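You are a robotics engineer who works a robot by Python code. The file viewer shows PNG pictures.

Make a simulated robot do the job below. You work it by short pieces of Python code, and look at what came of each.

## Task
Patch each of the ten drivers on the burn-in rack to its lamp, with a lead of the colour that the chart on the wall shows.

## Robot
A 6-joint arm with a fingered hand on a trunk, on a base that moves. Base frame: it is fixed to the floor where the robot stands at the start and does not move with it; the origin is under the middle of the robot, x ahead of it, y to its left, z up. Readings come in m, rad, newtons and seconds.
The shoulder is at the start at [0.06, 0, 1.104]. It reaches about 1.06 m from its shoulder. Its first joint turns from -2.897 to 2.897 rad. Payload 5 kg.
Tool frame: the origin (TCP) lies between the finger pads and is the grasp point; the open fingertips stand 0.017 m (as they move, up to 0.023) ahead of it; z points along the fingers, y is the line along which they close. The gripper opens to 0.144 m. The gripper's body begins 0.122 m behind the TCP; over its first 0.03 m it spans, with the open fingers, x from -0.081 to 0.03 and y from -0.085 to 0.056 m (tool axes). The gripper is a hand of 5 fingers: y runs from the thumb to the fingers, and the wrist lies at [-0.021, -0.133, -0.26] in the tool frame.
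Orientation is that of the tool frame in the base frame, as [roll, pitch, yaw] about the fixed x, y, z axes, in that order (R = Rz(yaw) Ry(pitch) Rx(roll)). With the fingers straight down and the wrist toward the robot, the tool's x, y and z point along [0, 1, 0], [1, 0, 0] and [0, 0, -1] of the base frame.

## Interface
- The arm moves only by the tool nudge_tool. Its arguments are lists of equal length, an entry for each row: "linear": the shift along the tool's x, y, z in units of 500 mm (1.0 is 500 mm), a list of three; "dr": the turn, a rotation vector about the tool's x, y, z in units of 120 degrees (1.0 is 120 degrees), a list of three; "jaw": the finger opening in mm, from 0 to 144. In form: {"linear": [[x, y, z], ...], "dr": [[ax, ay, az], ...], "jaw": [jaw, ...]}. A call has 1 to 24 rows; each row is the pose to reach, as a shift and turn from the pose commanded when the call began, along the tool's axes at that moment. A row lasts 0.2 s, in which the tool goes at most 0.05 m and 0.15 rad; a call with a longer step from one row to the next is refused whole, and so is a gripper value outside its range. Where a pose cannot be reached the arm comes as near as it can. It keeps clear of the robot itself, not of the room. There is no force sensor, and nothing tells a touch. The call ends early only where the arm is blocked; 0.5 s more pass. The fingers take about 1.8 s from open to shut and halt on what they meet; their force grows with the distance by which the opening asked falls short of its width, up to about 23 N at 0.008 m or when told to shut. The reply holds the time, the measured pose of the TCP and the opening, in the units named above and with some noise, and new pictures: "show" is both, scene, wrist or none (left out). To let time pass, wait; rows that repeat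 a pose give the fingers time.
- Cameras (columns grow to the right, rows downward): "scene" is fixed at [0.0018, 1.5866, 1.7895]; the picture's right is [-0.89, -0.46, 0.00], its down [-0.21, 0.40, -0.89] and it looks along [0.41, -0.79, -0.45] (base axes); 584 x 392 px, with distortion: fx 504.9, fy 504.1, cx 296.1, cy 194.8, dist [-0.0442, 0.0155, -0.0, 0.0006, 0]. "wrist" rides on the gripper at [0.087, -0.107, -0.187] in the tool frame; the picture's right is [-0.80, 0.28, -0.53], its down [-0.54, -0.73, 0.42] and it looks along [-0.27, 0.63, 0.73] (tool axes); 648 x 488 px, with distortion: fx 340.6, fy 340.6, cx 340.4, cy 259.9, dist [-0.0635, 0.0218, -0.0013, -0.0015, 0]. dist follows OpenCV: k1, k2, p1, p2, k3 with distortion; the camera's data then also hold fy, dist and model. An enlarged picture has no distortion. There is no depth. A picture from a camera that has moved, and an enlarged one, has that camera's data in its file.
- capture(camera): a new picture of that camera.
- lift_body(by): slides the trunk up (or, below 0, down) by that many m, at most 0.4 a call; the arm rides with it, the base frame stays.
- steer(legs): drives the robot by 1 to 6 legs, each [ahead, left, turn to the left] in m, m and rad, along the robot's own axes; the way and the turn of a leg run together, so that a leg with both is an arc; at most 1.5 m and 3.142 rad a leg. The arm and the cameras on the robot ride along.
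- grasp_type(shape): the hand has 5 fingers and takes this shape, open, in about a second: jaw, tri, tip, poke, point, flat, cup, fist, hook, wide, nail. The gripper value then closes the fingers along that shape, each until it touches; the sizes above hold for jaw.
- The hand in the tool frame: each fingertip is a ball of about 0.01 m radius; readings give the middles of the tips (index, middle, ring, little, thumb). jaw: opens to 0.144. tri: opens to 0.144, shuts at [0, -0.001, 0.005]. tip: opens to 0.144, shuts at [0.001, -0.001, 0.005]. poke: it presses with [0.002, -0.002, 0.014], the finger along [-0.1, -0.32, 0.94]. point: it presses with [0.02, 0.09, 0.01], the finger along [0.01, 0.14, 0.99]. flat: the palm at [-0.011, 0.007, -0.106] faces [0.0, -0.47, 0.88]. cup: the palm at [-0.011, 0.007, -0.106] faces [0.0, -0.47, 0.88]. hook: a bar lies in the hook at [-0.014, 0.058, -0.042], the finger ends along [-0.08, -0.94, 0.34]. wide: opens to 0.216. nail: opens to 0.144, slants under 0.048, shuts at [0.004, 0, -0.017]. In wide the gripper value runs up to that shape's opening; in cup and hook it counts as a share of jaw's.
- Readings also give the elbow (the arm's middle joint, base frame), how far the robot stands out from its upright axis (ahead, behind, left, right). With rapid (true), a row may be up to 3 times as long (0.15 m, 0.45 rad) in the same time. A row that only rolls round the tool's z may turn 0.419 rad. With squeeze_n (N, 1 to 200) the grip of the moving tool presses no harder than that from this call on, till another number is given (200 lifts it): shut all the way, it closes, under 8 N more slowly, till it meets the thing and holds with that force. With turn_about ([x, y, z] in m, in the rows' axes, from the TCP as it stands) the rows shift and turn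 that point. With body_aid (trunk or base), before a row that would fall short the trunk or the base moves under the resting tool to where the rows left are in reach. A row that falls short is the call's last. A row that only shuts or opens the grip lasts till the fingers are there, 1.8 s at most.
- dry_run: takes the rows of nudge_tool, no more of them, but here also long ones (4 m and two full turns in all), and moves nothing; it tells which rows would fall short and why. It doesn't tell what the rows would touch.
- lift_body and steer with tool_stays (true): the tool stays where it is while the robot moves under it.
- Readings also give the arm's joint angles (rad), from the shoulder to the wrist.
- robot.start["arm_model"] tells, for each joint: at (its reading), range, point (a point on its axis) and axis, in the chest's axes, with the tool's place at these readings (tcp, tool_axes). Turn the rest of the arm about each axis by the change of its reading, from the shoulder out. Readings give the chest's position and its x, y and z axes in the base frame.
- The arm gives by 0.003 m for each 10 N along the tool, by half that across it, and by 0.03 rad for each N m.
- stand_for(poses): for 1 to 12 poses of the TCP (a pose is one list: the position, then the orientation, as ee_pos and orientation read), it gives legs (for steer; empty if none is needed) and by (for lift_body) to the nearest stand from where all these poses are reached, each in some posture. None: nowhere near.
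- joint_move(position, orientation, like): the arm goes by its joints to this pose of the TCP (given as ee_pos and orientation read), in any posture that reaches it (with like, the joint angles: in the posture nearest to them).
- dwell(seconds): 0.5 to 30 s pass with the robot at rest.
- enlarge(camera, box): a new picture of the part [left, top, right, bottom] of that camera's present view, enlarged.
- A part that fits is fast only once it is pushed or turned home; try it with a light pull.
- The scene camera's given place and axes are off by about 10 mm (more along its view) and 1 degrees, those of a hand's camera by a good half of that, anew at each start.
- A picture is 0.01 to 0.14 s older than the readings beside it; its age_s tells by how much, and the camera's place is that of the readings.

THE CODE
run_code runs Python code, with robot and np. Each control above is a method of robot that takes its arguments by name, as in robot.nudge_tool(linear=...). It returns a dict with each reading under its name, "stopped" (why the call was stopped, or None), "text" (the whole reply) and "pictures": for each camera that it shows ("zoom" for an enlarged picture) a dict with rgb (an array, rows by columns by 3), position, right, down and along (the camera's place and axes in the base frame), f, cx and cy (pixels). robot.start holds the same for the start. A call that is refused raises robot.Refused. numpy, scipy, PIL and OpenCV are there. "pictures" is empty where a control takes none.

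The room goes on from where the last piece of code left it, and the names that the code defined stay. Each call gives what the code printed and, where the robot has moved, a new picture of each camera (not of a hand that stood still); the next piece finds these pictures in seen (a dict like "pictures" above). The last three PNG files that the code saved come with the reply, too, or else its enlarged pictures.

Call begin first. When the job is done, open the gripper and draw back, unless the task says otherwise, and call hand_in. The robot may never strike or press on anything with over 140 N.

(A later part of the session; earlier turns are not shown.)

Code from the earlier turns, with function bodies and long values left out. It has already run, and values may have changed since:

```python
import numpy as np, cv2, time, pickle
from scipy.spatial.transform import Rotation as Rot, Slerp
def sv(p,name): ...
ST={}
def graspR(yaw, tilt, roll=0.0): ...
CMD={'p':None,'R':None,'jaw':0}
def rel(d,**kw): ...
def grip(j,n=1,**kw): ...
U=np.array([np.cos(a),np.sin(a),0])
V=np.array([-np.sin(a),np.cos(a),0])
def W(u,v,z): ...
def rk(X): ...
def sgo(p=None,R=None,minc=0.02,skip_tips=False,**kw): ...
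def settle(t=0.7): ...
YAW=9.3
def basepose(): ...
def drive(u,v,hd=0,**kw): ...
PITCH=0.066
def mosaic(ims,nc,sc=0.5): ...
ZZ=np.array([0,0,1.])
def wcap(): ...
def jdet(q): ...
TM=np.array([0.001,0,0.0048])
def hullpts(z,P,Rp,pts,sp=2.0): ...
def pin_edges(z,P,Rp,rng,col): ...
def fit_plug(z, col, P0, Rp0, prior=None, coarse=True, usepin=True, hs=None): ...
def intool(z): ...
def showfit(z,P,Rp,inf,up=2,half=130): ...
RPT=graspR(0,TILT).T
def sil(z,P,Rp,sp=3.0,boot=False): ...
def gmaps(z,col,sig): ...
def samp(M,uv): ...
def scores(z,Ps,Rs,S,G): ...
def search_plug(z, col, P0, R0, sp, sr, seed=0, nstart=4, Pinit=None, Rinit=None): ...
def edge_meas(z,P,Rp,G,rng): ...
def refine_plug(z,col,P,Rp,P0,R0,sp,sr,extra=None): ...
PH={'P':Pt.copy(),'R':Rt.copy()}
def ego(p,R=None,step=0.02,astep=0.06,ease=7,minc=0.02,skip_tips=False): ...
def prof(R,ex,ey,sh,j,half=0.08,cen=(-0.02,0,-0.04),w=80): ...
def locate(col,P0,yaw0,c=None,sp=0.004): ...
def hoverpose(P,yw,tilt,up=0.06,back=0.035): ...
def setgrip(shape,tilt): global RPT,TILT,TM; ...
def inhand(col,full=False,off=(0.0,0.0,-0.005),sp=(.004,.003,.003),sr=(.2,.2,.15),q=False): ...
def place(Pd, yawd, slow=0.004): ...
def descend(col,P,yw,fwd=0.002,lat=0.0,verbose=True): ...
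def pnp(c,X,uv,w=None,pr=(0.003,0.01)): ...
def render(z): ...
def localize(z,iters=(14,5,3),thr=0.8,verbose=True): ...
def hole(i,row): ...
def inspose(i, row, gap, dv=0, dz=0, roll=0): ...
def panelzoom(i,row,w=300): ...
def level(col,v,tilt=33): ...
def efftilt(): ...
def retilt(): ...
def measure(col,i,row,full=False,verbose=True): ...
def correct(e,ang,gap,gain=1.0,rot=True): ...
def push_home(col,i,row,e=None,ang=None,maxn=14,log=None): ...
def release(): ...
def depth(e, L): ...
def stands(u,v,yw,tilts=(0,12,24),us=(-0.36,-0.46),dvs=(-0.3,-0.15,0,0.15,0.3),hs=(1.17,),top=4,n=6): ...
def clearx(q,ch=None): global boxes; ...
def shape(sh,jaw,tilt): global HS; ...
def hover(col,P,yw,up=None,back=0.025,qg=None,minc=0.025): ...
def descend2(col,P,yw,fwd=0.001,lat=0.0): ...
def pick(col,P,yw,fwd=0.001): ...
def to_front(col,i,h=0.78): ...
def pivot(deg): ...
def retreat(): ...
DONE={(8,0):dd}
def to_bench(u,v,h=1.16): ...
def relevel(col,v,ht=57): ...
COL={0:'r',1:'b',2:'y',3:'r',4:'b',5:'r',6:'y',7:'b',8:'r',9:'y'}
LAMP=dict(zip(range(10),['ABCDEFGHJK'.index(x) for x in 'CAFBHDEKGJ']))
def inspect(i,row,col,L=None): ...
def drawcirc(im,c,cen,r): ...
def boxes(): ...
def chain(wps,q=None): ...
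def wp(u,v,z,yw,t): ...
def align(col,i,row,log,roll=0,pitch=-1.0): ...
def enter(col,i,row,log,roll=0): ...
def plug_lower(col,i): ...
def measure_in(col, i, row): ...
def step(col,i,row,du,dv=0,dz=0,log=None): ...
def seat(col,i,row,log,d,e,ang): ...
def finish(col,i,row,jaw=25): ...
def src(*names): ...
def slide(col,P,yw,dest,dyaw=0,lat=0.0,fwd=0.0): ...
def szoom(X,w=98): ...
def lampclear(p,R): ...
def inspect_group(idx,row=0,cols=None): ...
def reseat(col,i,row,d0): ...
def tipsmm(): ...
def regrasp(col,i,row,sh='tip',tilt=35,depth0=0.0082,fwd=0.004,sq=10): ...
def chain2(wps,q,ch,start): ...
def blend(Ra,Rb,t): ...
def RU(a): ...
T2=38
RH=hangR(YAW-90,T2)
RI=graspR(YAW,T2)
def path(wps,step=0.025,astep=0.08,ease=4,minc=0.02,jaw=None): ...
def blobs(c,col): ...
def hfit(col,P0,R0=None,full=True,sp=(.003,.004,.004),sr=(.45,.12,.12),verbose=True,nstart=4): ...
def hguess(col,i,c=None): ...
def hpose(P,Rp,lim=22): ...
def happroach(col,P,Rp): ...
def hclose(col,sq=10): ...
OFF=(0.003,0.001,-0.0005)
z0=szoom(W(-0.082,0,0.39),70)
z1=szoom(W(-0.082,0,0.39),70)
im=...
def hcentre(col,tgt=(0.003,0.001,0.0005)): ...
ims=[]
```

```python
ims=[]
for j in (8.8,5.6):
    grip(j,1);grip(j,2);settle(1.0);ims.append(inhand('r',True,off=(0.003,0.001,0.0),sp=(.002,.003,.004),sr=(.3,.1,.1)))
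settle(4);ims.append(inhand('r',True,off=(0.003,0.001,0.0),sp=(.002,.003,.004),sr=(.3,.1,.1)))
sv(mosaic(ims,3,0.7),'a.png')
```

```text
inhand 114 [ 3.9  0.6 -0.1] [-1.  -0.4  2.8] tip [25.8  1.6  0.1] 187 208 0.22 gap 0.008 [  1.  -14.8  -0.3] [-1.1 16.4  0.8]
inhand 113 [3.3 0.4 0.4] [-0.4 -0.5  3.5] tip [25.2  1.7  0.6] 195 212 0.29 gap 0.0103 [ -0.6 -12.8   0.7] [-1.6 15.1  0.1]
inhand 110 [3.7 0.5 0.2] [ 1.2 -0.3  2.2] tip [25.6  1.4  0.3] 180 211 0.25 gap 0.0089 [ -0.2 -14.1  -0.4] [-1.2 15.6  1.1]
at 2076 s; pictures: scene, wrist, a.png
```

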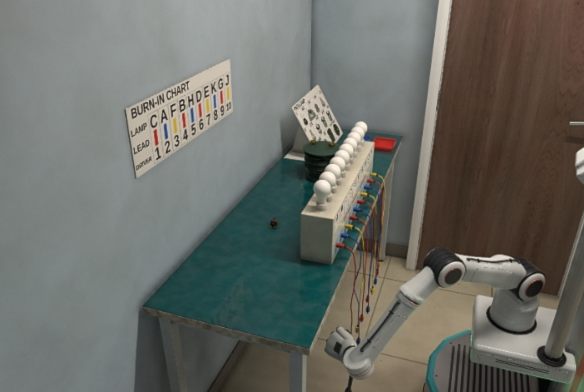

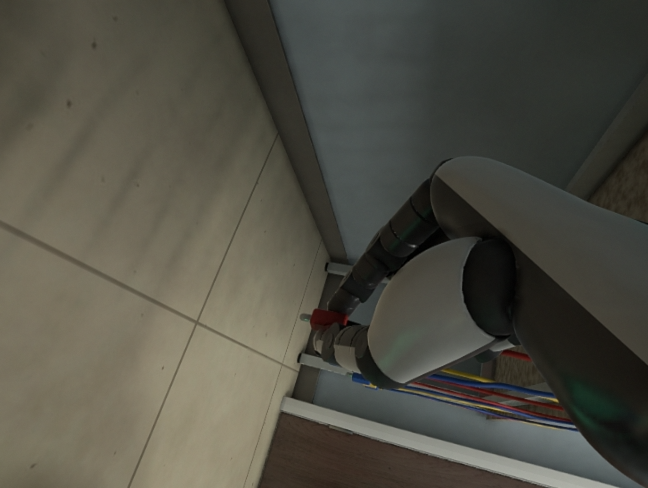

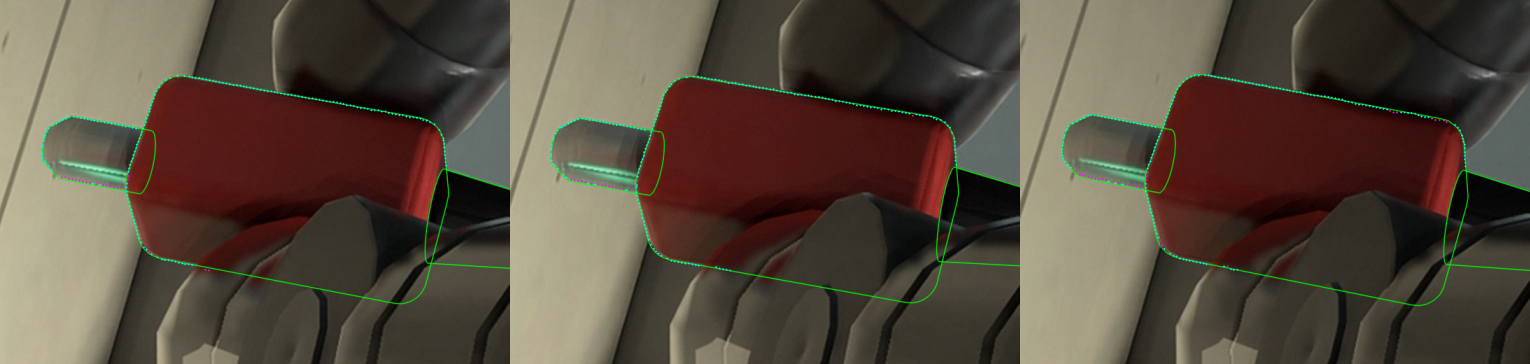

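```python
path([(W(-0.13,0.09,0.48),RU(15)@RH),(W(-0.18,0.13,0.66),blend(RU(30)@RH,RI,0.35))],step=0.02,ease=4);settle();a=inhand('r',off=OFF);z0=szoom(W(-0.1,0.03,0.72),150);c0=wcap()
path([(W(-0.17,0.06,0.85),blend(RU(30)@RH,RI,0.85)),(W(-0.11,-0.11,0.935),RI)],step=0.02,ease=4);settle();b=inhand('r',off=OFF);z1=szoom(W(-0.1,0.03,0.8),150)
sv(mosaic([z0,z1,c0,b],2,1),'a.png');print(efftilt())
```

```text
inhand 112 [ 4.1  0.5 -1.5] [ 0.8 -1.8  5.2] tip [25.9  2.5 -0.8] 211 212 0.24 gap 0.0053 [  1.4 -14.3  -1.6] [-0.9 15.6 -0.1]
inhand 132 [3.5 1.6 1.1] [ 1.4 -7.1  4.4] tip [25.2  3.2  3.8] 189 217 0.21 gap 0.0053 [  0.5 -14.4  -1. ] [-0.9 15.6 -0.1]
30.853957253261488
at 2089 s; pictures: scene, wrist, a.png
```

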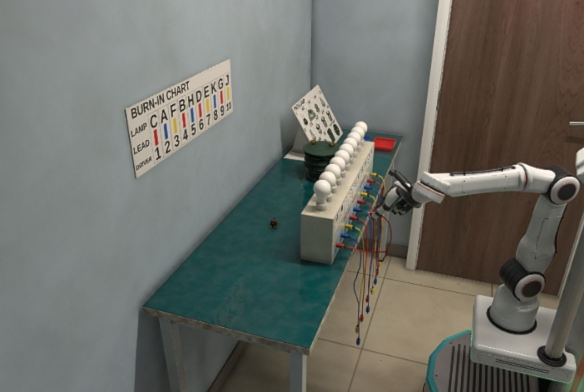

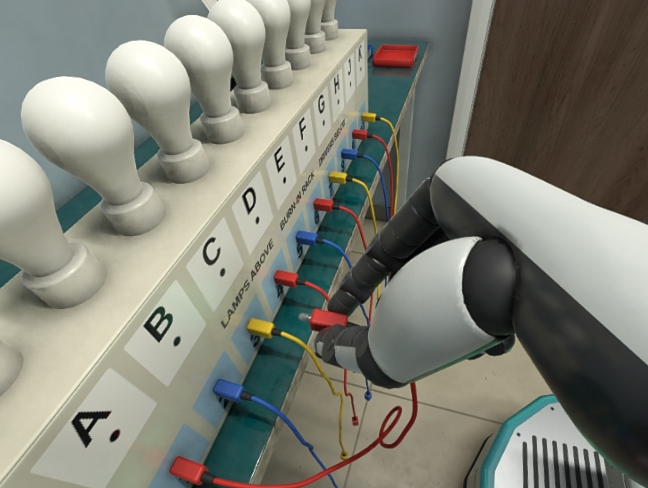

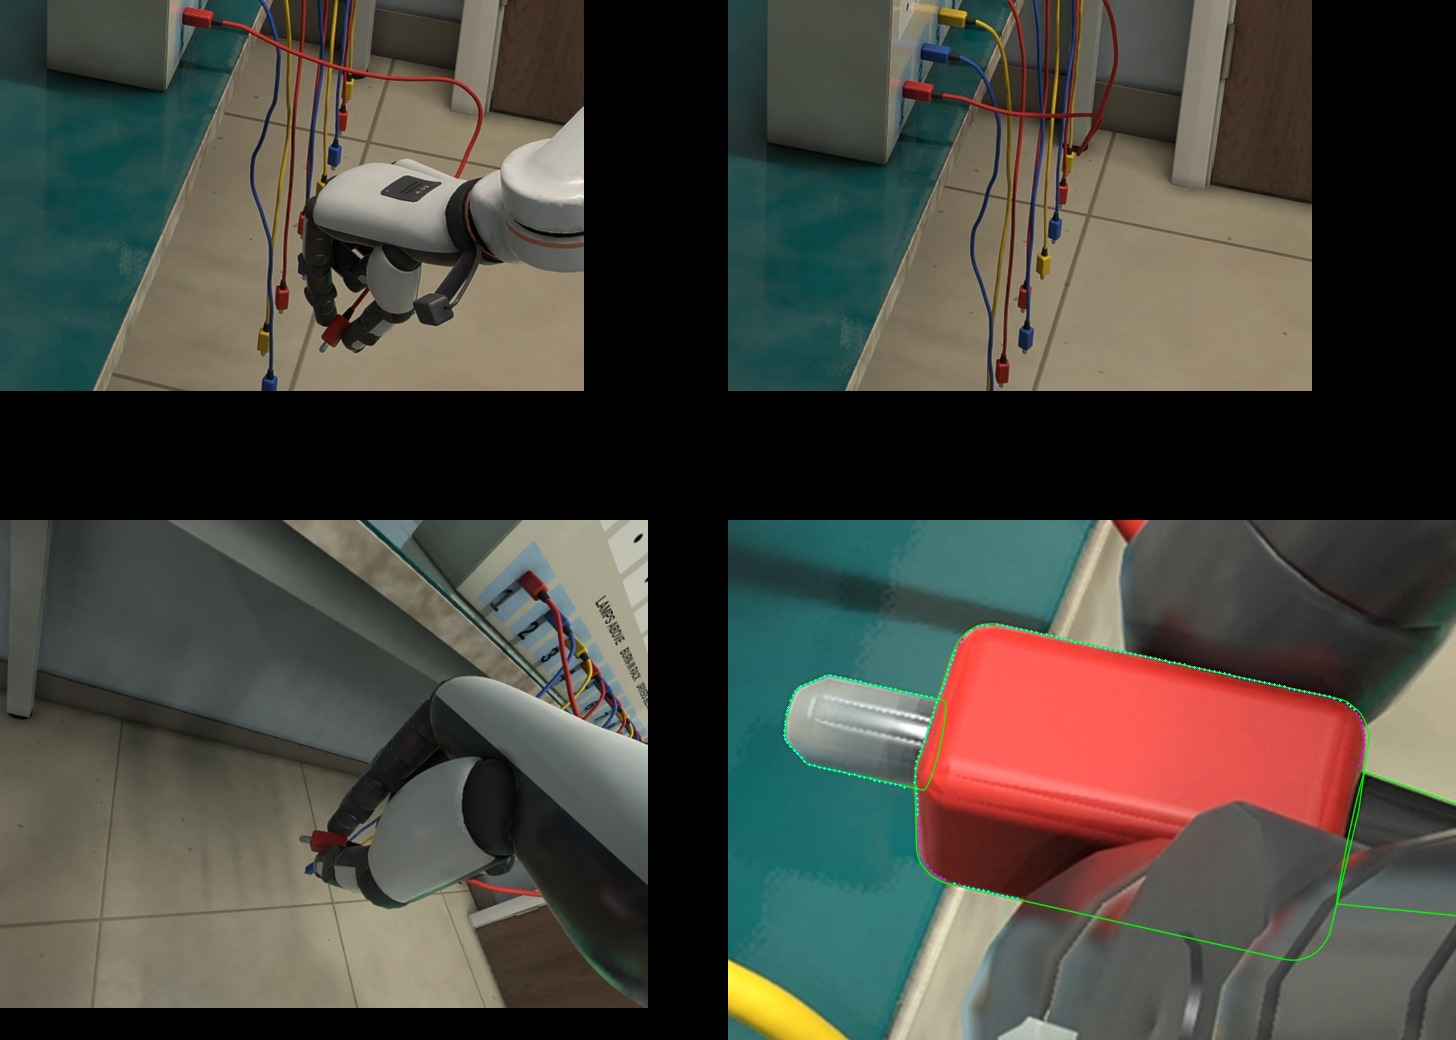

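```python
def retilt(): setgrip(ST['shape'],float(efftilt()))
retilt();log=[];j=LAMP[0];print(j)
d,e,ang=enter('r',j,1,log);sv(mosaic(log,2,0.8),'a.png')
if d>0.0012:
    if ang[1]>3: d,e,ang=step('r',j,1,0.0005,0,0.02*np.radians(ang[1]-1),log)
    ok=seat('r',j,1,log,d,e,ang);print(ok);sv(mosaic([log[0],log[1],log[-1]],3,0.8),'a.png')
```

```text
2
tip-hole (u,v,z) mm [-11.8   -1.95  -3.65] yaw,pitch [-0.9 -1.4] eff tilt 31.4 inl 183 loc 33
tip-hole (u,v,z) mm [-4.96 -0.18  0.14] yaw,pitch [-1.2 -2.2] eff tilt 32.2 inl 176 loc 29
  depth 0.93 raw [ 0.9 -0.4 -0.8] yaw,pitch [-1.5 -1.9] in hand [ 0.6 -0.4 -3.1] cmd-true [-1.5  0.4  0.4] 161 18
at 2096 s; pictures: scene, wrist, a.png
```

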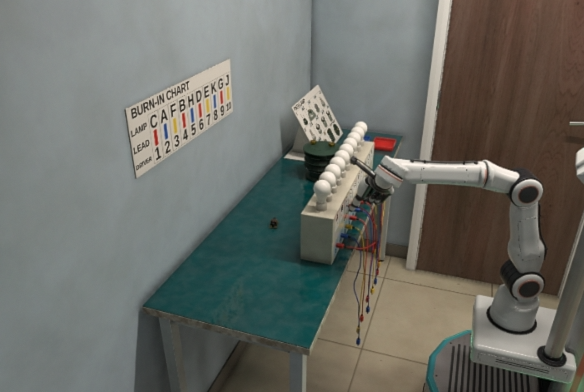

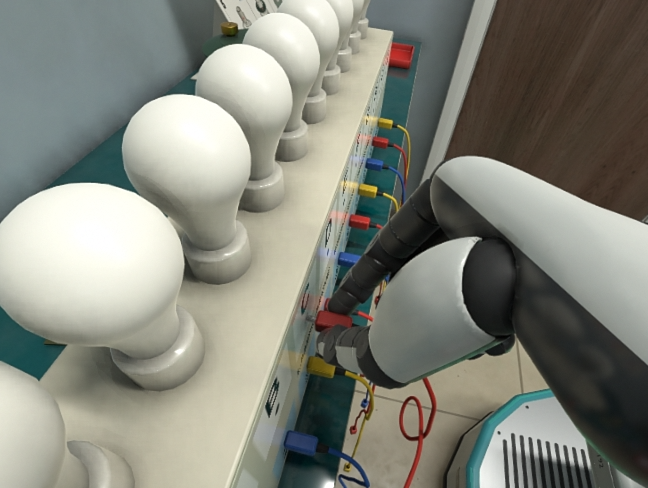

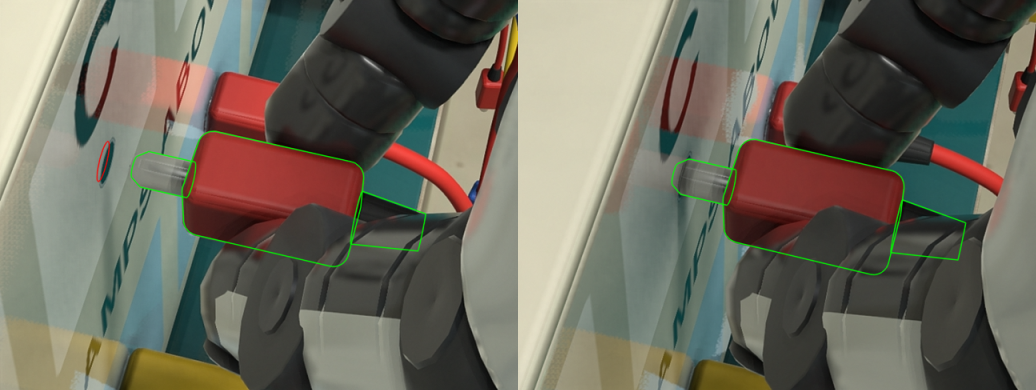

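```python
im=inhand('r',True,off=(0.002,0.001,0.0),sp=(.003,.002,.002));print(tipsmm());sv(im,'a.png');sv(PH['z'],'b.png');print(PH['load0'],CMD)
```

```text
inhand 86 [ 0.6 -0.3 -2.9] [0.5 1.3 2.9] tip [22.4  0.8 -3.4] 162 182 0.28 gap 0.0054 [  0.4 -14.4  -1. ] [-3.7 15.8 -0.7]
(0.0054, array([  0.4, -14.4,  -1. ]), array([-3.7, 15.8, -0.7]))
-0.0010228754214373428 {'p': array([0.5312, 0.1019, 0.9396]), 'R': array([[ 0.8619,  0.0673,  0.5027],
       [ 0.0585, -0.9977,  0.0332],
       [ 0.5037,  0.0008, -0.8638]]), 'jaw': 5.6}
at 2096 s; pictures: a.png, b.png
```

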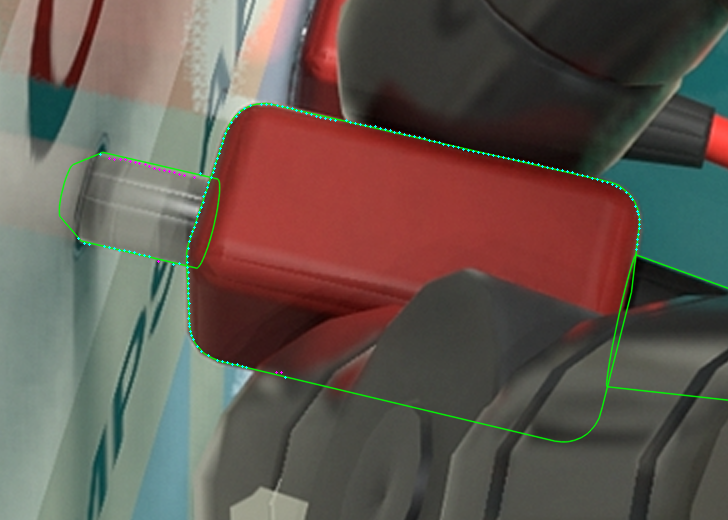

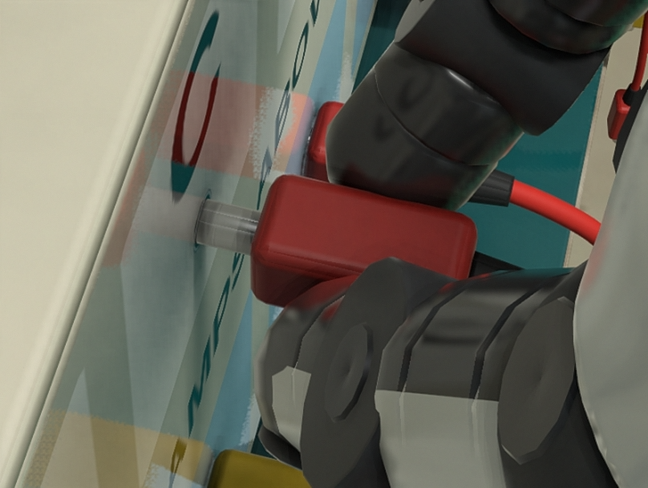

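```python
d,e,ang=step('r',j,1,0.0015,0,0.0005,log);print(tipsmm())
d,e,ang=step('r',j,1,0.0015,0,0,log);print(tipsmm());sv(mosaic(log[-2:],2,1),'a.png')
```

```text
depth 1.17 raw [ 1.2 -0.5 -0.9] yaw,pitch [-1.6 -1.6] in hand [-0.8 -0.5 -3.7] cmd-true [-1.6  0.4  0.6] 153 24
(0.0054, array([  0.4, -14.4,  -1. ]), array([-2.4, 16. , -0.1]))
  depth 1.25 raw [ 1.3 -0.3 -0.6] yaw,pitch [-0.8 -1.3] in hand [-1.3 -0.4 -3.5] cmd-true [-0.7  0.7  0.5] 150 21
(0.0054, array([  0.4, -14.4,  -1. ]), array([-3.5, 15.3,  0.2]))
at 2099 s; pictures: scene, wrist, a.png
```

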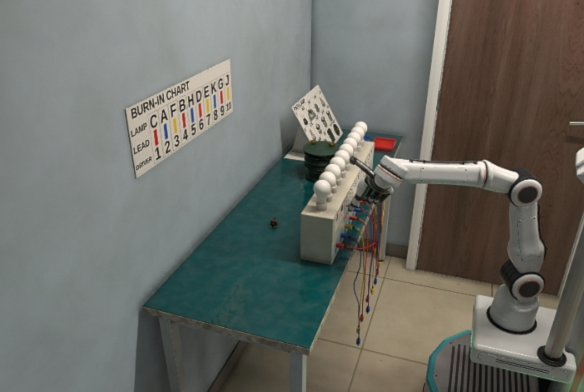

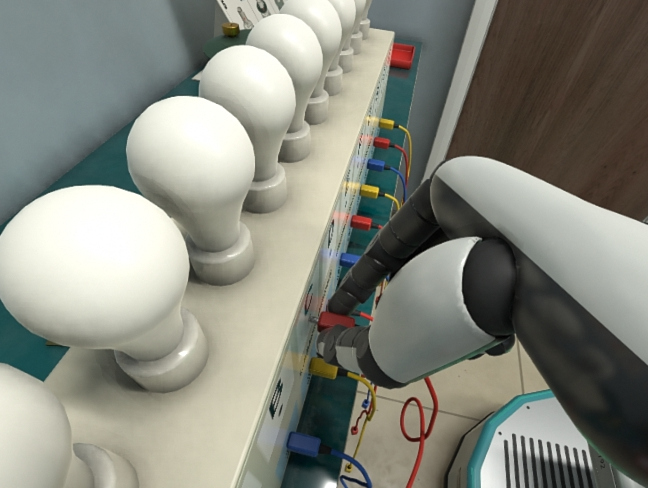

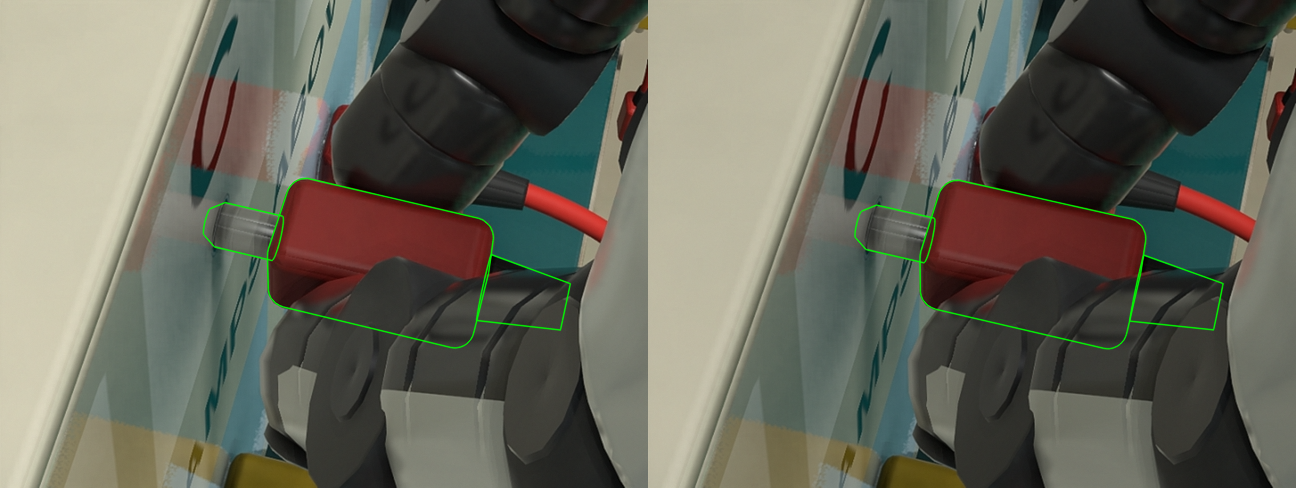

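```python
rel(-U*0.001,step=0.002);grip(0,1,squeeze_n=13);grip(0,3);d,e,ang=step('r',j,1,0,0,0,log);print(tipsmm())
d,e,ang=step('r',j,1,0.002,0,0,log);print(tipsmm());sv(mosaic(log[-2:],2,1),'a.png')
```

```text
depth 1.24 raw [ 1.2 -0.5 -0.9] yaw,pitch [-1.3 -3.1] in hand [-0.8 -0.6 -3.1] cmd-true [-1.2  0.4  0.6] 124 24
(0.0055, array([  1.3, -14.9,  -0.4]), array([-2.5, 15. ,  0. ]))
  depth 1.68 raw [ 1.7 -0.3 -1. ] yaw,pitch [-1.1 -4. ] in hand [-1.2 -0.7 -3.1] cmd-true [-0.1  0.2  0.3] 120 25
(0.0055, array([  1.3, -14.9,  -0.4]), array([-2.5, 15. ,  0. ]))
at 2104 s; pictures: scene, wrist, a.png
```

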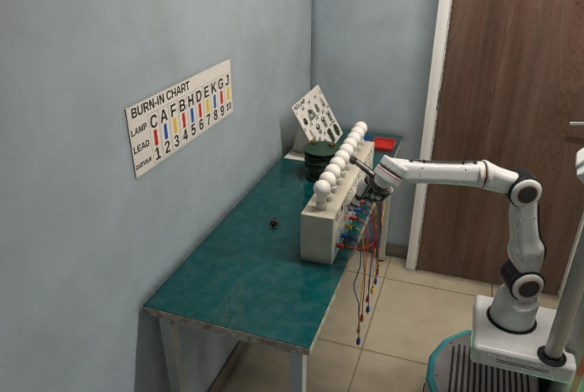

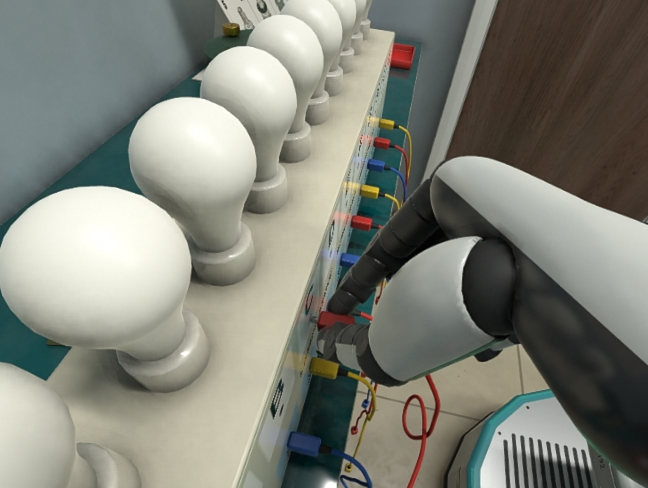

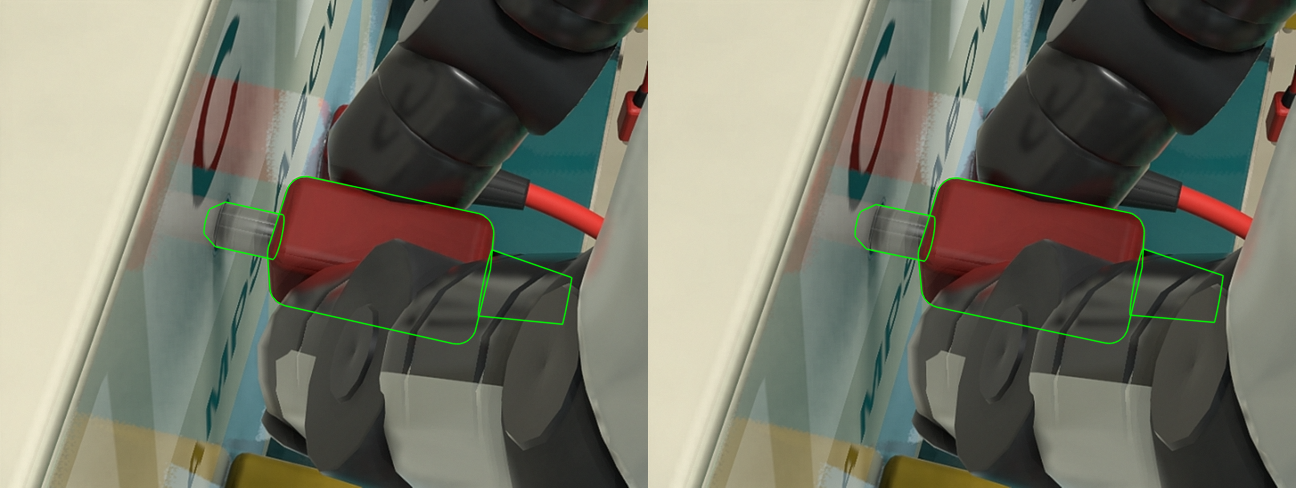

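```python
d,e,ang=step('r',j,1,0.002,0,-0.001,log);print(tipsmm())
if (RPT.T@(PH['P']-TM))[0]>-0.0025: d,e,ang=step('r',j,1,0.0015,0,np.clip(np.radians(ang[1])*0.015,-.0007,.0007),log);print(tipsmm())
sv(mosaic(log[-2:],2,1),'a.png')
```

```text
depth 2.61 raw [ 2.6 -0.5 -1.2] yaw,pitch [-0.3 -0.7] in hand [-1.3 -0.5 -2.3] cmd-true [0.9 0.4 0.5] 120 24
(0.0055, array([ -0. , -13.7,  -0.4]), array([-2.9, 14.4,  0.5]))
  depth 3.30 raw [ 3.3 -0.4 -0.9] yaw,pitch [ 0.6 -1.4] in hand [-1.5 -0.7 -2.6] cmd-true [ 1.5  0.6 -0.3] 121 20
(0.0054, array([ -0. , -13.7,  -0.4]), array([-2.9, 14.4,  0.5]))
at 2107 s; pictures: scene, wrist, a.png
```

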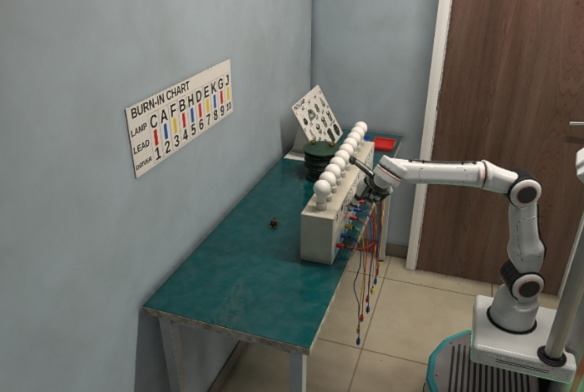

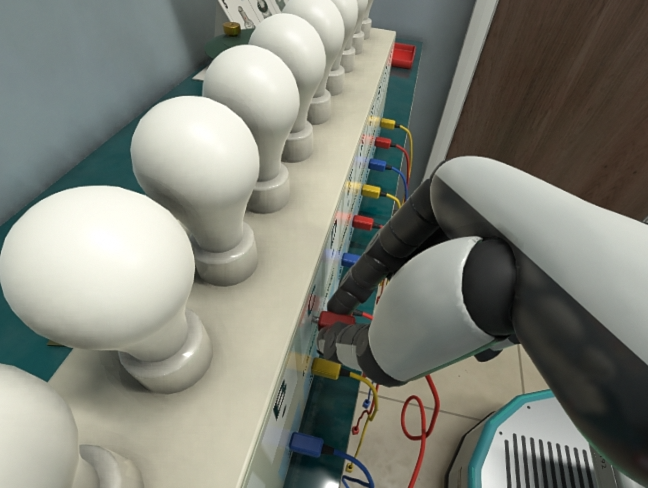

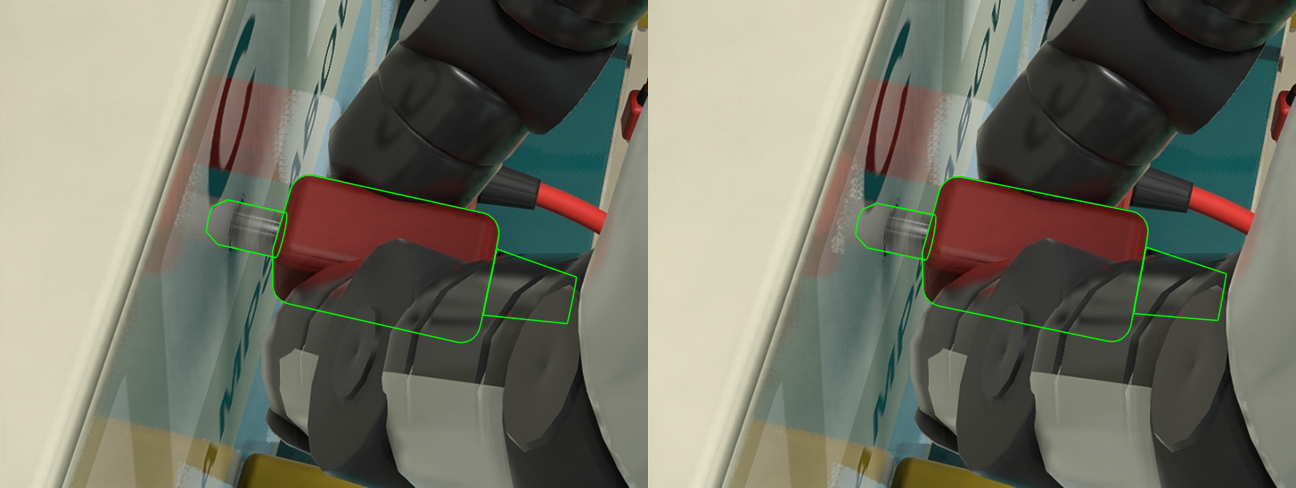

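```python
def seat(col,i,row,log,d,e,ang,fmin=-0.003):
    last=0;n8=0
    for k in range(18):
        fx=(RPT.T@(PH['P']-TM));load=(rk(CMD['p'])-rk(PH['L']['ap']))[0]-PH['load0']
        if d>0.0081: n8+=1
        if d>0.00855 or (d>0.0083 and d-last<0.00012 and load>0.0025) or n8>3: return d>0.0082
        if fx[0]<fmin or load>0.0075: print('giving up: grip',fx,'load',load);return False
        if d>0.0075: du=0.0003 if (np.abs(ang).max()>1.8 and load>0.0025) else 0.001
        else: du=0.002 if load<0.0025 else 0.0013
        db=lambda a:np.sign(a)*max(abs(a)-0.5,0);last=d
        d,e,ang=step(col,i,row,du,np.clip(np.radians(db(ang[0]))*0.025,-.0013,.0013),np.clip(np.radians(db(ang[1]))*0.015,-.0007,.0007),log)
    return False
ok=seat('r',j,1,log,d,e,ang);print(ok,tipsmm());sv(mosaic(log[-2:],2,1),'a.png')
```

```text
depth 3.80 raw [ 3.8 -0.2 -0.6] yaw,pitch [ 0.2 -1. ] in hand [-1.6 -0.7 -2.4] cmd-true [ 2.3  0.4 -0.2] 125 19
  depth 6.27 raw [ 6.3 -0.3 -1. ] yaw,pitch [-0.1 -1. ] in hand [-1.7 -1.1 -2.2] cmd-true [ 0.9 -0.   0. ] 98 20
  depth 8.18 raw [ 8.2 -0.2 -0.5] yaw,pitch [ 0.6 -1.8] in hand [-1.8 -1.  -2.3] cmd-true [ 0.9  0.3 -0.5] 85 16
  depth 8.53 raw [ 8.2 -0.4 -0.2] yaw,pitch [ 0.2 -0.5] in hand [-1.6 -1.2 -2.8] cmd-true [ 1.8  0.1 -1. ] 69 21
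  depth 8.56 raw [ 8.6 -0.1 -0.1] yaw,pitch [2.4 3.8] in hand [-1.7 -1.9 -3.7] cmd-true [ 2.6 -0.1 -0.8] 72 16
True (0.0043, array([ -0. , -13.7,  -0.4]), array([-2.9, 14.4,  0.5]))
at 2114 s; pictures: scene, wrist, a.png
```

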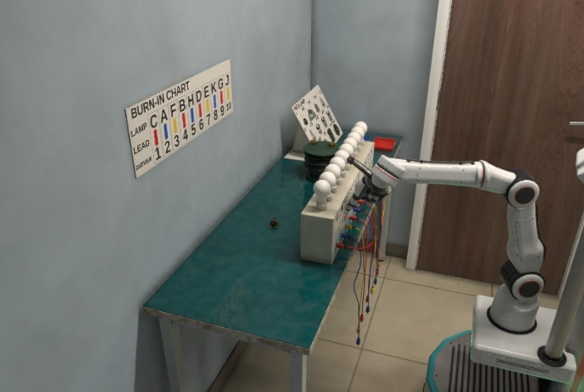

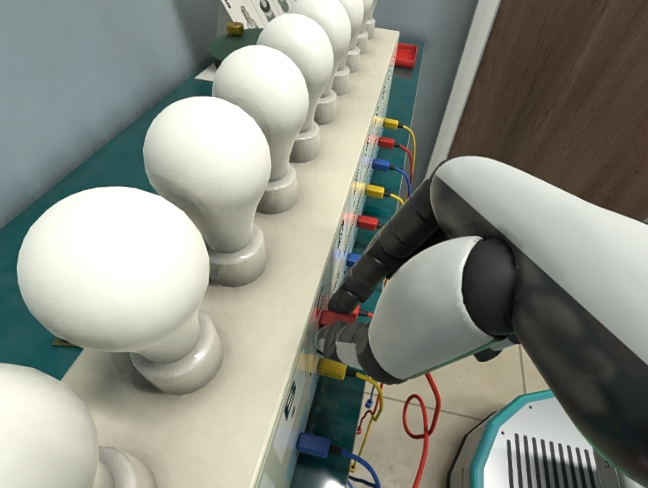

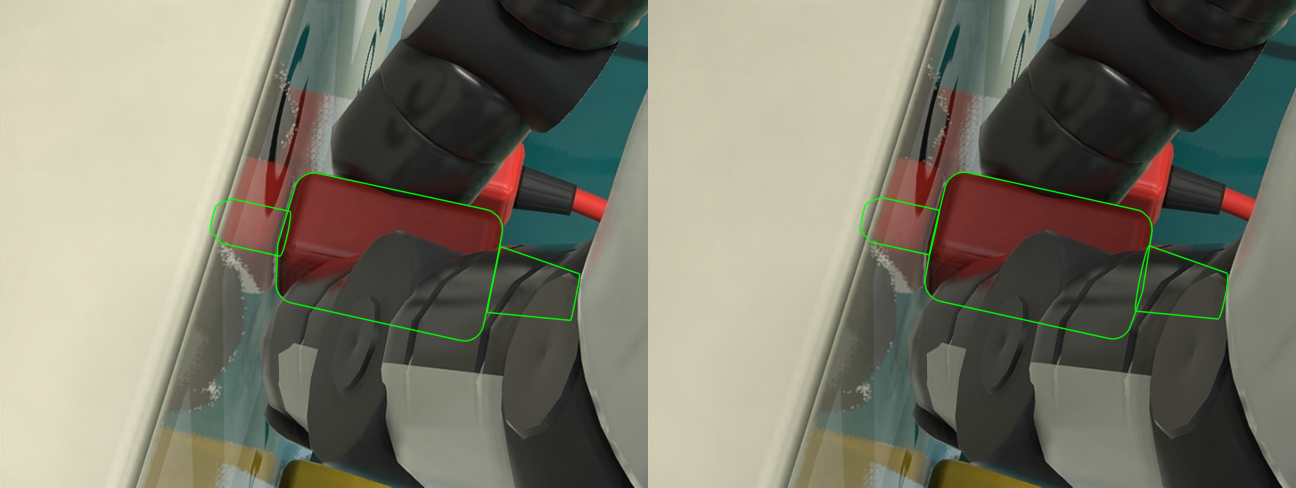

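```python
dd,zi=finish('r',j,1,23);retreat()
COLU={LAMP[i]:COL[i] for i in range(10)}
def viewup(j):
    v=-PITCH*j;sgo(W(-0.075,v-0.06,1.0),graspR(YAW,35));settle();L=localize(wcap(),verbose=False);return L
L=viewup(j);d,im=inspect(j,1,'r',L);DONE[(j,1)]=d
sgo(W(-0.075,-0.08,1.0),graspR(YAW,35));ims=[im]+inspect_group([0,1])
sv(mosaic(ims,3,1),'a.png');sv(szoom(W(-0.05,-0.1,0.8),120),'b.png')
```

```text
depth 8.40 raw [8.4 0.2 0.6] yaw,pitch [0.8 0.8] in hand [-2.3 -2.6 -1.9] cmd-true [ 0.5 -1.   0.2] 198 13
released depth 8.40
socket 2 1 r tip [ 8.69  0.1  -0.17] [ 0.1 -0.   0.1] 194 loc 42
socket 0 0 r tip [8.53 0.27 0.06] [ 1.2 -0.5  0.2] 157 loc 33
socket 1 0 b tip [ 8.38  0.23 -0.15] [ 1.5  0.1 -0.1] 146 loc 33
at 2124 s; pictures: scene, wrist, a.png, b.png
```

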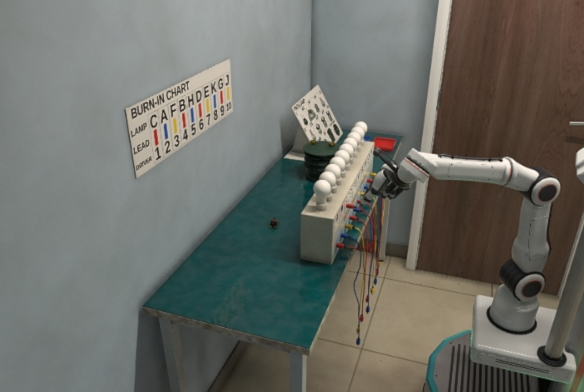

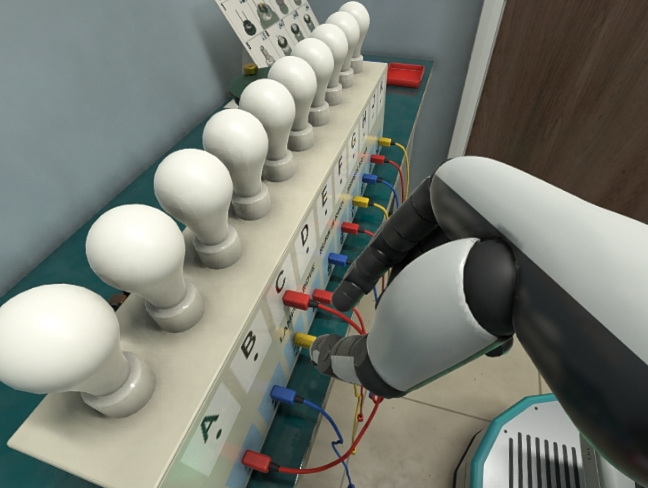

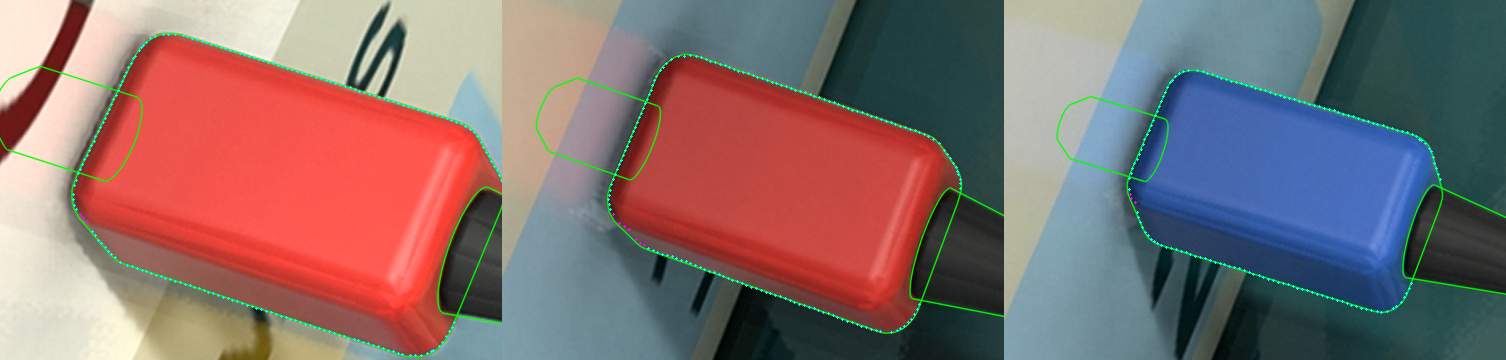

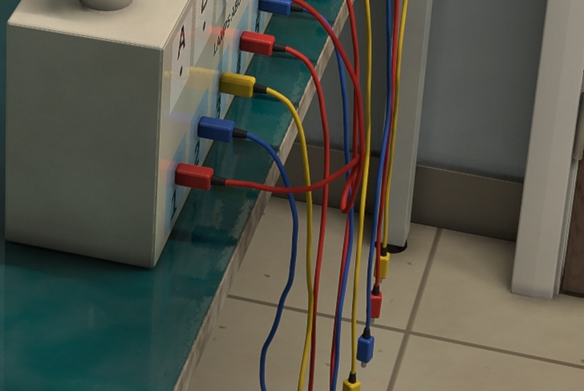

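```python
def godown(i,bv=None):
    v0=-PITCH*i;vl=-PITCH*LAMP[i];bv=(v0+vl)/2-0.11 if bv is None else bv
    sgo(W(-0.14,rk(CMD['p'])[1],max(1.0,rk(CMD['p'])[2])),RI)
    if abs(basepose()[0][1]-bv)>0.04: print(drive(-0.685,bv))
    shape('tip',34,T2)
    path([(W(-0.2,v0+0.1,0.92),blend(RH,RI,0.85)),(W(-0.235,v0+0.17,0.68),blend(RH,RI,0.3)),(W(-0.19,v0+0.16,0.52),RH),(W(-0.10,v0+0.13,0.49),RH)]);settle();assert not ST['stopped']
def hfind(i):
    col=COL[i];P=hguess(col,i);P,Rp,im,inf=hfit(col,P,None,True);settle(0.5);P2,Rp,im,inf=hfit(col,P,Rp,False);print('moved',np.linalg.norm(P2-P).round(4));return P2,Rp,im
godown(1);P,Rp,im=hfind(1);sv(im,'a.png');sv(szoom(W(-0.08,-0.1,0.68),150),'b.png')
```

```text
hfit 111 [-92.  -57.2 387. ] [13.7 -1.4  0.4] 163 180 t 2134.3
hfit 113 [-92.  -57.2 386.9] [13.9 -1.2  0.3] 162 178 t 2134.8
moved 0.0
at 2135 s; pictures: scene, wrist, a.png, b.png
```

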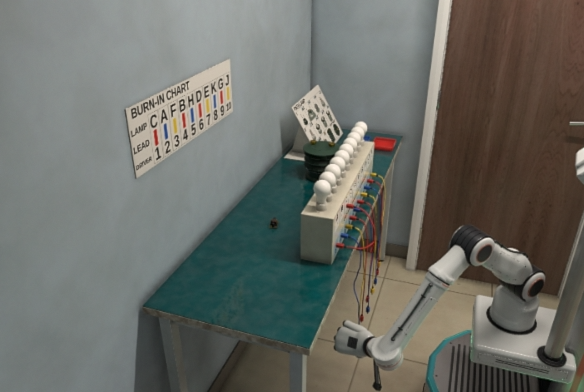

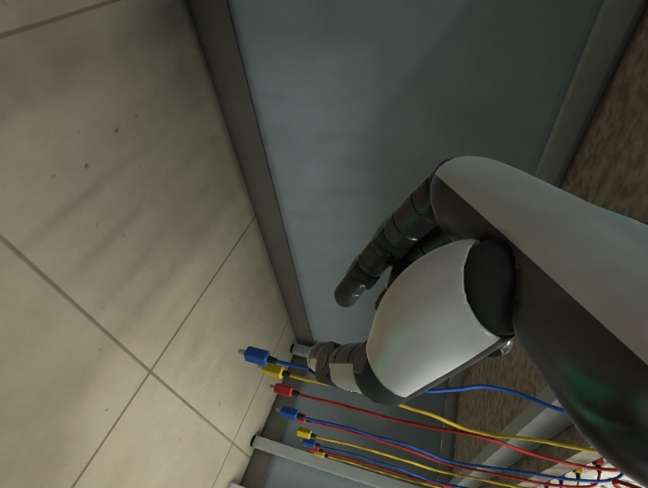

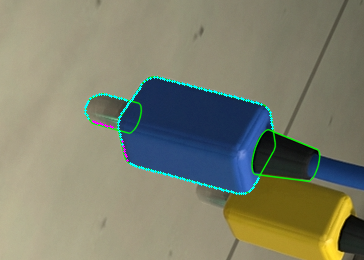

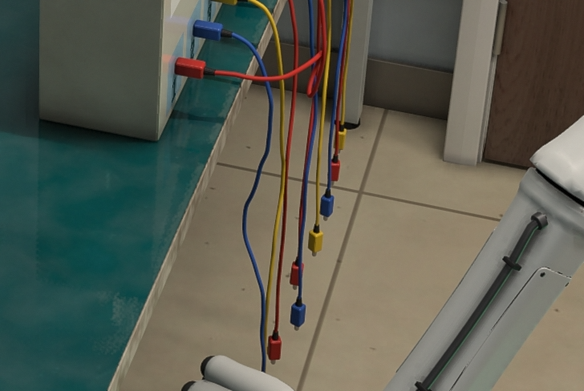

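```python
FW=0.004;OFF=(0.004,0.001,0.0)
def hclose(col):
    hcentre(col,(FW,0.001,0.0005));ims=[]
    for j in (29,25,21.5,18,14.8): grip(j,1,squeeze_n=200)
    settle(0.5);ims.append(inhand(col,True,off=OFF,sp=(.002,.003,.004),sr=(.3,.1,.1)));d=RPT.T@(PH['P']-TM);assert abs(d[2])<0.0035,'off centre'
    for j in (11.6,8.4,5.2): grip(j,1)
    settle(0.5);ims.append(inhand(col,True,off=OFF,sp=(.002,.002,.003),sr=(.3,.1,.1)));d=RPT.T@(PH['P']-TM);assert abs(d[2])<0.004,'off centre'
    return ims
ims=happroach('b',P,Rp)[1:];ims+=hclose('b')
grip(0,1,squeeze_n=13);grip(0,3);settle(1.5);ims.append(inhand('b',True,off=OFF,sp=(.002,.002,.003),sr=(.3,.1,.1)));sv(mosaic(ims,2,0.7),'a.png')
```

```text
hfit 112 [-92.3 -61.8 385.1] [17.9 -2.9  0.3] 174 179 t 2138.5
inhand 154 [ 4.5 -9.6  1.5] [-9.1 -4.  -1.6] tip [ 26.3 -10.1   3.1] 235 262 0.26 gap 0.0331 [ -0.5 -26.1  -0.5] [-2.1 27.5  0.7]
inhand 164 [ 3.8 -2.3 -0.1] [33.5 -0.5  0. ] tip [25.7 -2.4  0.1] 252 277 0.22 gap 0.0331 [ -0.5 -26.1  -0.5] [-2.1 27.5  0.7]
inhand 173 [ 4.3 -0.   1.8] [-0.2 -0.4 -0.7] tip [26.2 -0.3  2. ] 247 275 0.23 gap 0.0331 [ -0.5 -26.1  -0.5] [-2.1 27.5  0.7]
inhand 171 [4.3 1.  0.5] [-2.8 -0.7 -0.6] tip [26.2  0.8  0.8] 236 267 0.24 gap 0.0331 [ -0.5 -26.1  -0.5] [-2.1 27.5  0.7]
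inhand 121 [ 5.2 -0.6 -2.8] [ 0.8 -0.9  0.8] tip [27.1 -0.3 -2.5] 177 208 0.25 gap 0.0156 [ -0.7 -16.8   0.7] [-1.3 17.9  0.5]
inhand 106 [ 4.8 -0.5 -3.2] [ 0.5 -0.4  4.3] tip [26.6  1.2 -3. ] 153 176 0.27 gap 0.0092 [  0.  -15.5  -0.9] [-1.  13.9  0.3]
inhand 105 [ 5.1 -0.9 -3.7] [ 0.6 -0.3  3.7] tip [26.9  0.5 -3.6] 149 172 0.23 gap 0.0073 [  0.  -15.5  -0.9] [-1.  13.9  0.3]
at 2161 s; pictures: scene, wrist, a.png
```

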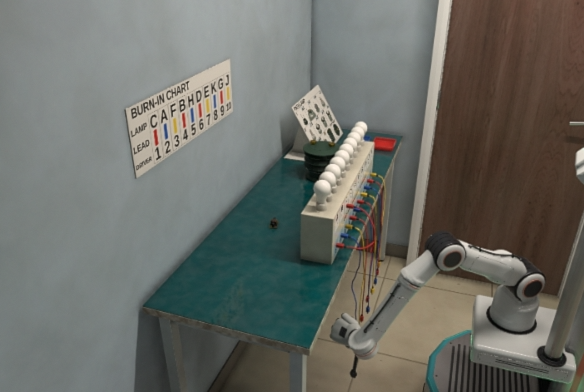

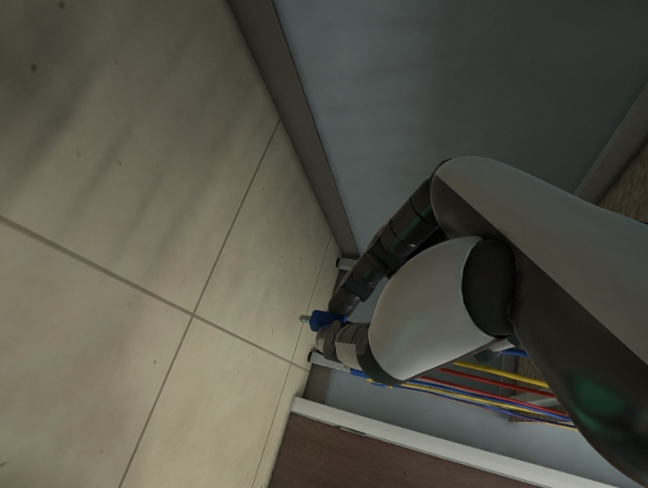

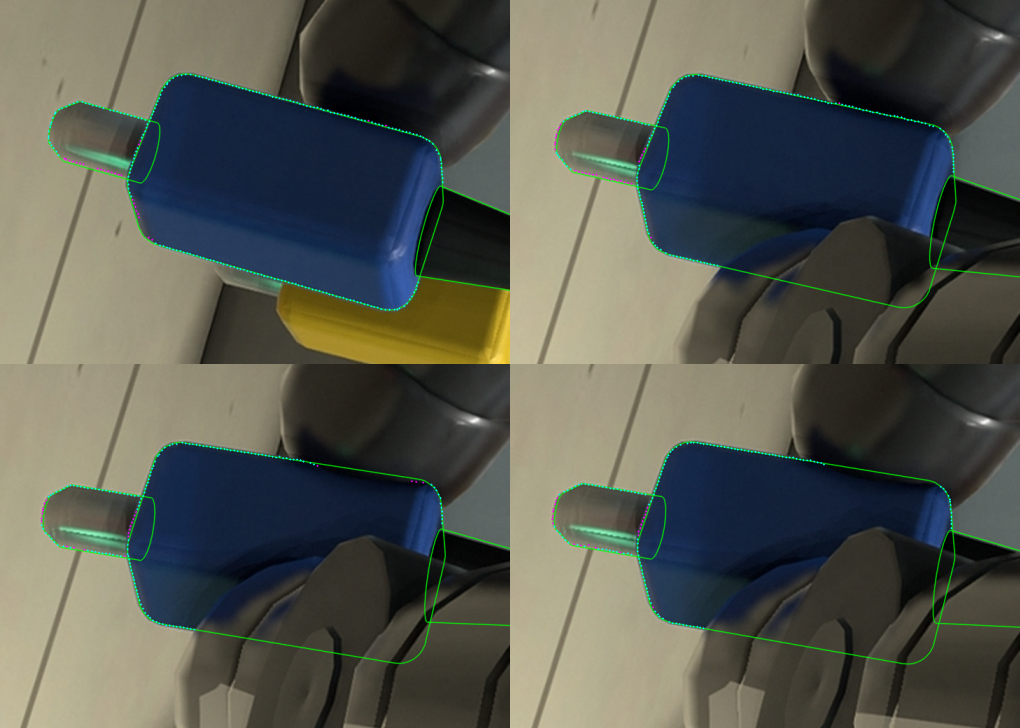

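```python
def hstill(col,n=8,tol=0.0004):
    prev=None
    for k in range(n):
        settle(0.6 if k<1 else 1.03);inhand(col,True,off=(FW,0.001,0),sp=(.002,.004,.005),sr=(.4,.1,.1),q=True);cur=RPT.T@(PH['P']-TM);print('  still?',(cur*1e3).round(1),round(np.degrees(Rot.from_matrix(RPT.T@PH['R']).as_rotvec()[0])),PH['inl'])
        if prev is not None and np.linalg.norm(cur-prev)<tol*2: return True
        prev=cur
    return False
def hclose(col,zt=0.001):
    for k in range(3):
        hstill(col);d=RPT.T@(PH['P']-TM)-np.array((FW,0.001,zt));assert PH['inl']>80 and np.abs(d).max()<0.013,'plug not where expected'
        if np.abs(d).max()<0.0011: break
        rel(CMD['R']@RPT@d,step=0.002)
    ims=[]
    for j in (29,25,21.5,18,14.8):
        if j<CMD['jaw']-3: grip(j,1,squeeze_n=200)
    settle(0.5);ims.append(inhand(col,True,off=OFF,sp=(.002,.003,.004),sr=(.3,.1,.1)));d=RPT.T@(PH['P']-TM)
    if abs(d[2])>0.0025: print('off centre');return ims,False
    for j in (11.6,8.4,5.2): grip(j,1)
    grip(0,1,squeeze_n=13);grip(0,3);settle(0.8);ims.append(inhand(col,True,off=OFF,sp=(.002,.002,.003),sr=(.3,.1,.1)));d=RPT.T@(PH['P']-TM)
    return ims,abs(d[2])<0.003
def hopen():
    for j in (9,12.5,16,20,25): grip(j,1,squeeze_n=200)
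hopen();settle(4);ims,ok=hclose('b');print(ok);sv(mosaic(ims,2,0.7),'a.png')
```

```text
still? [4.6 0.4 0.3] 10 242
  still? [4.6 0.4 0.4] 10 244
inhand 131 [ 5.2 -1.   2.7] [ 6.1 -1.8  0.2] tip [27.1 -0.9  3.4] 197 232 0.31 gap 0.0125 [  0.3 -16.7  -0. ] [-2.3 19.1  0.1]
off centre
False
at 2174 s; pictures: scene, wrist, a.png
```

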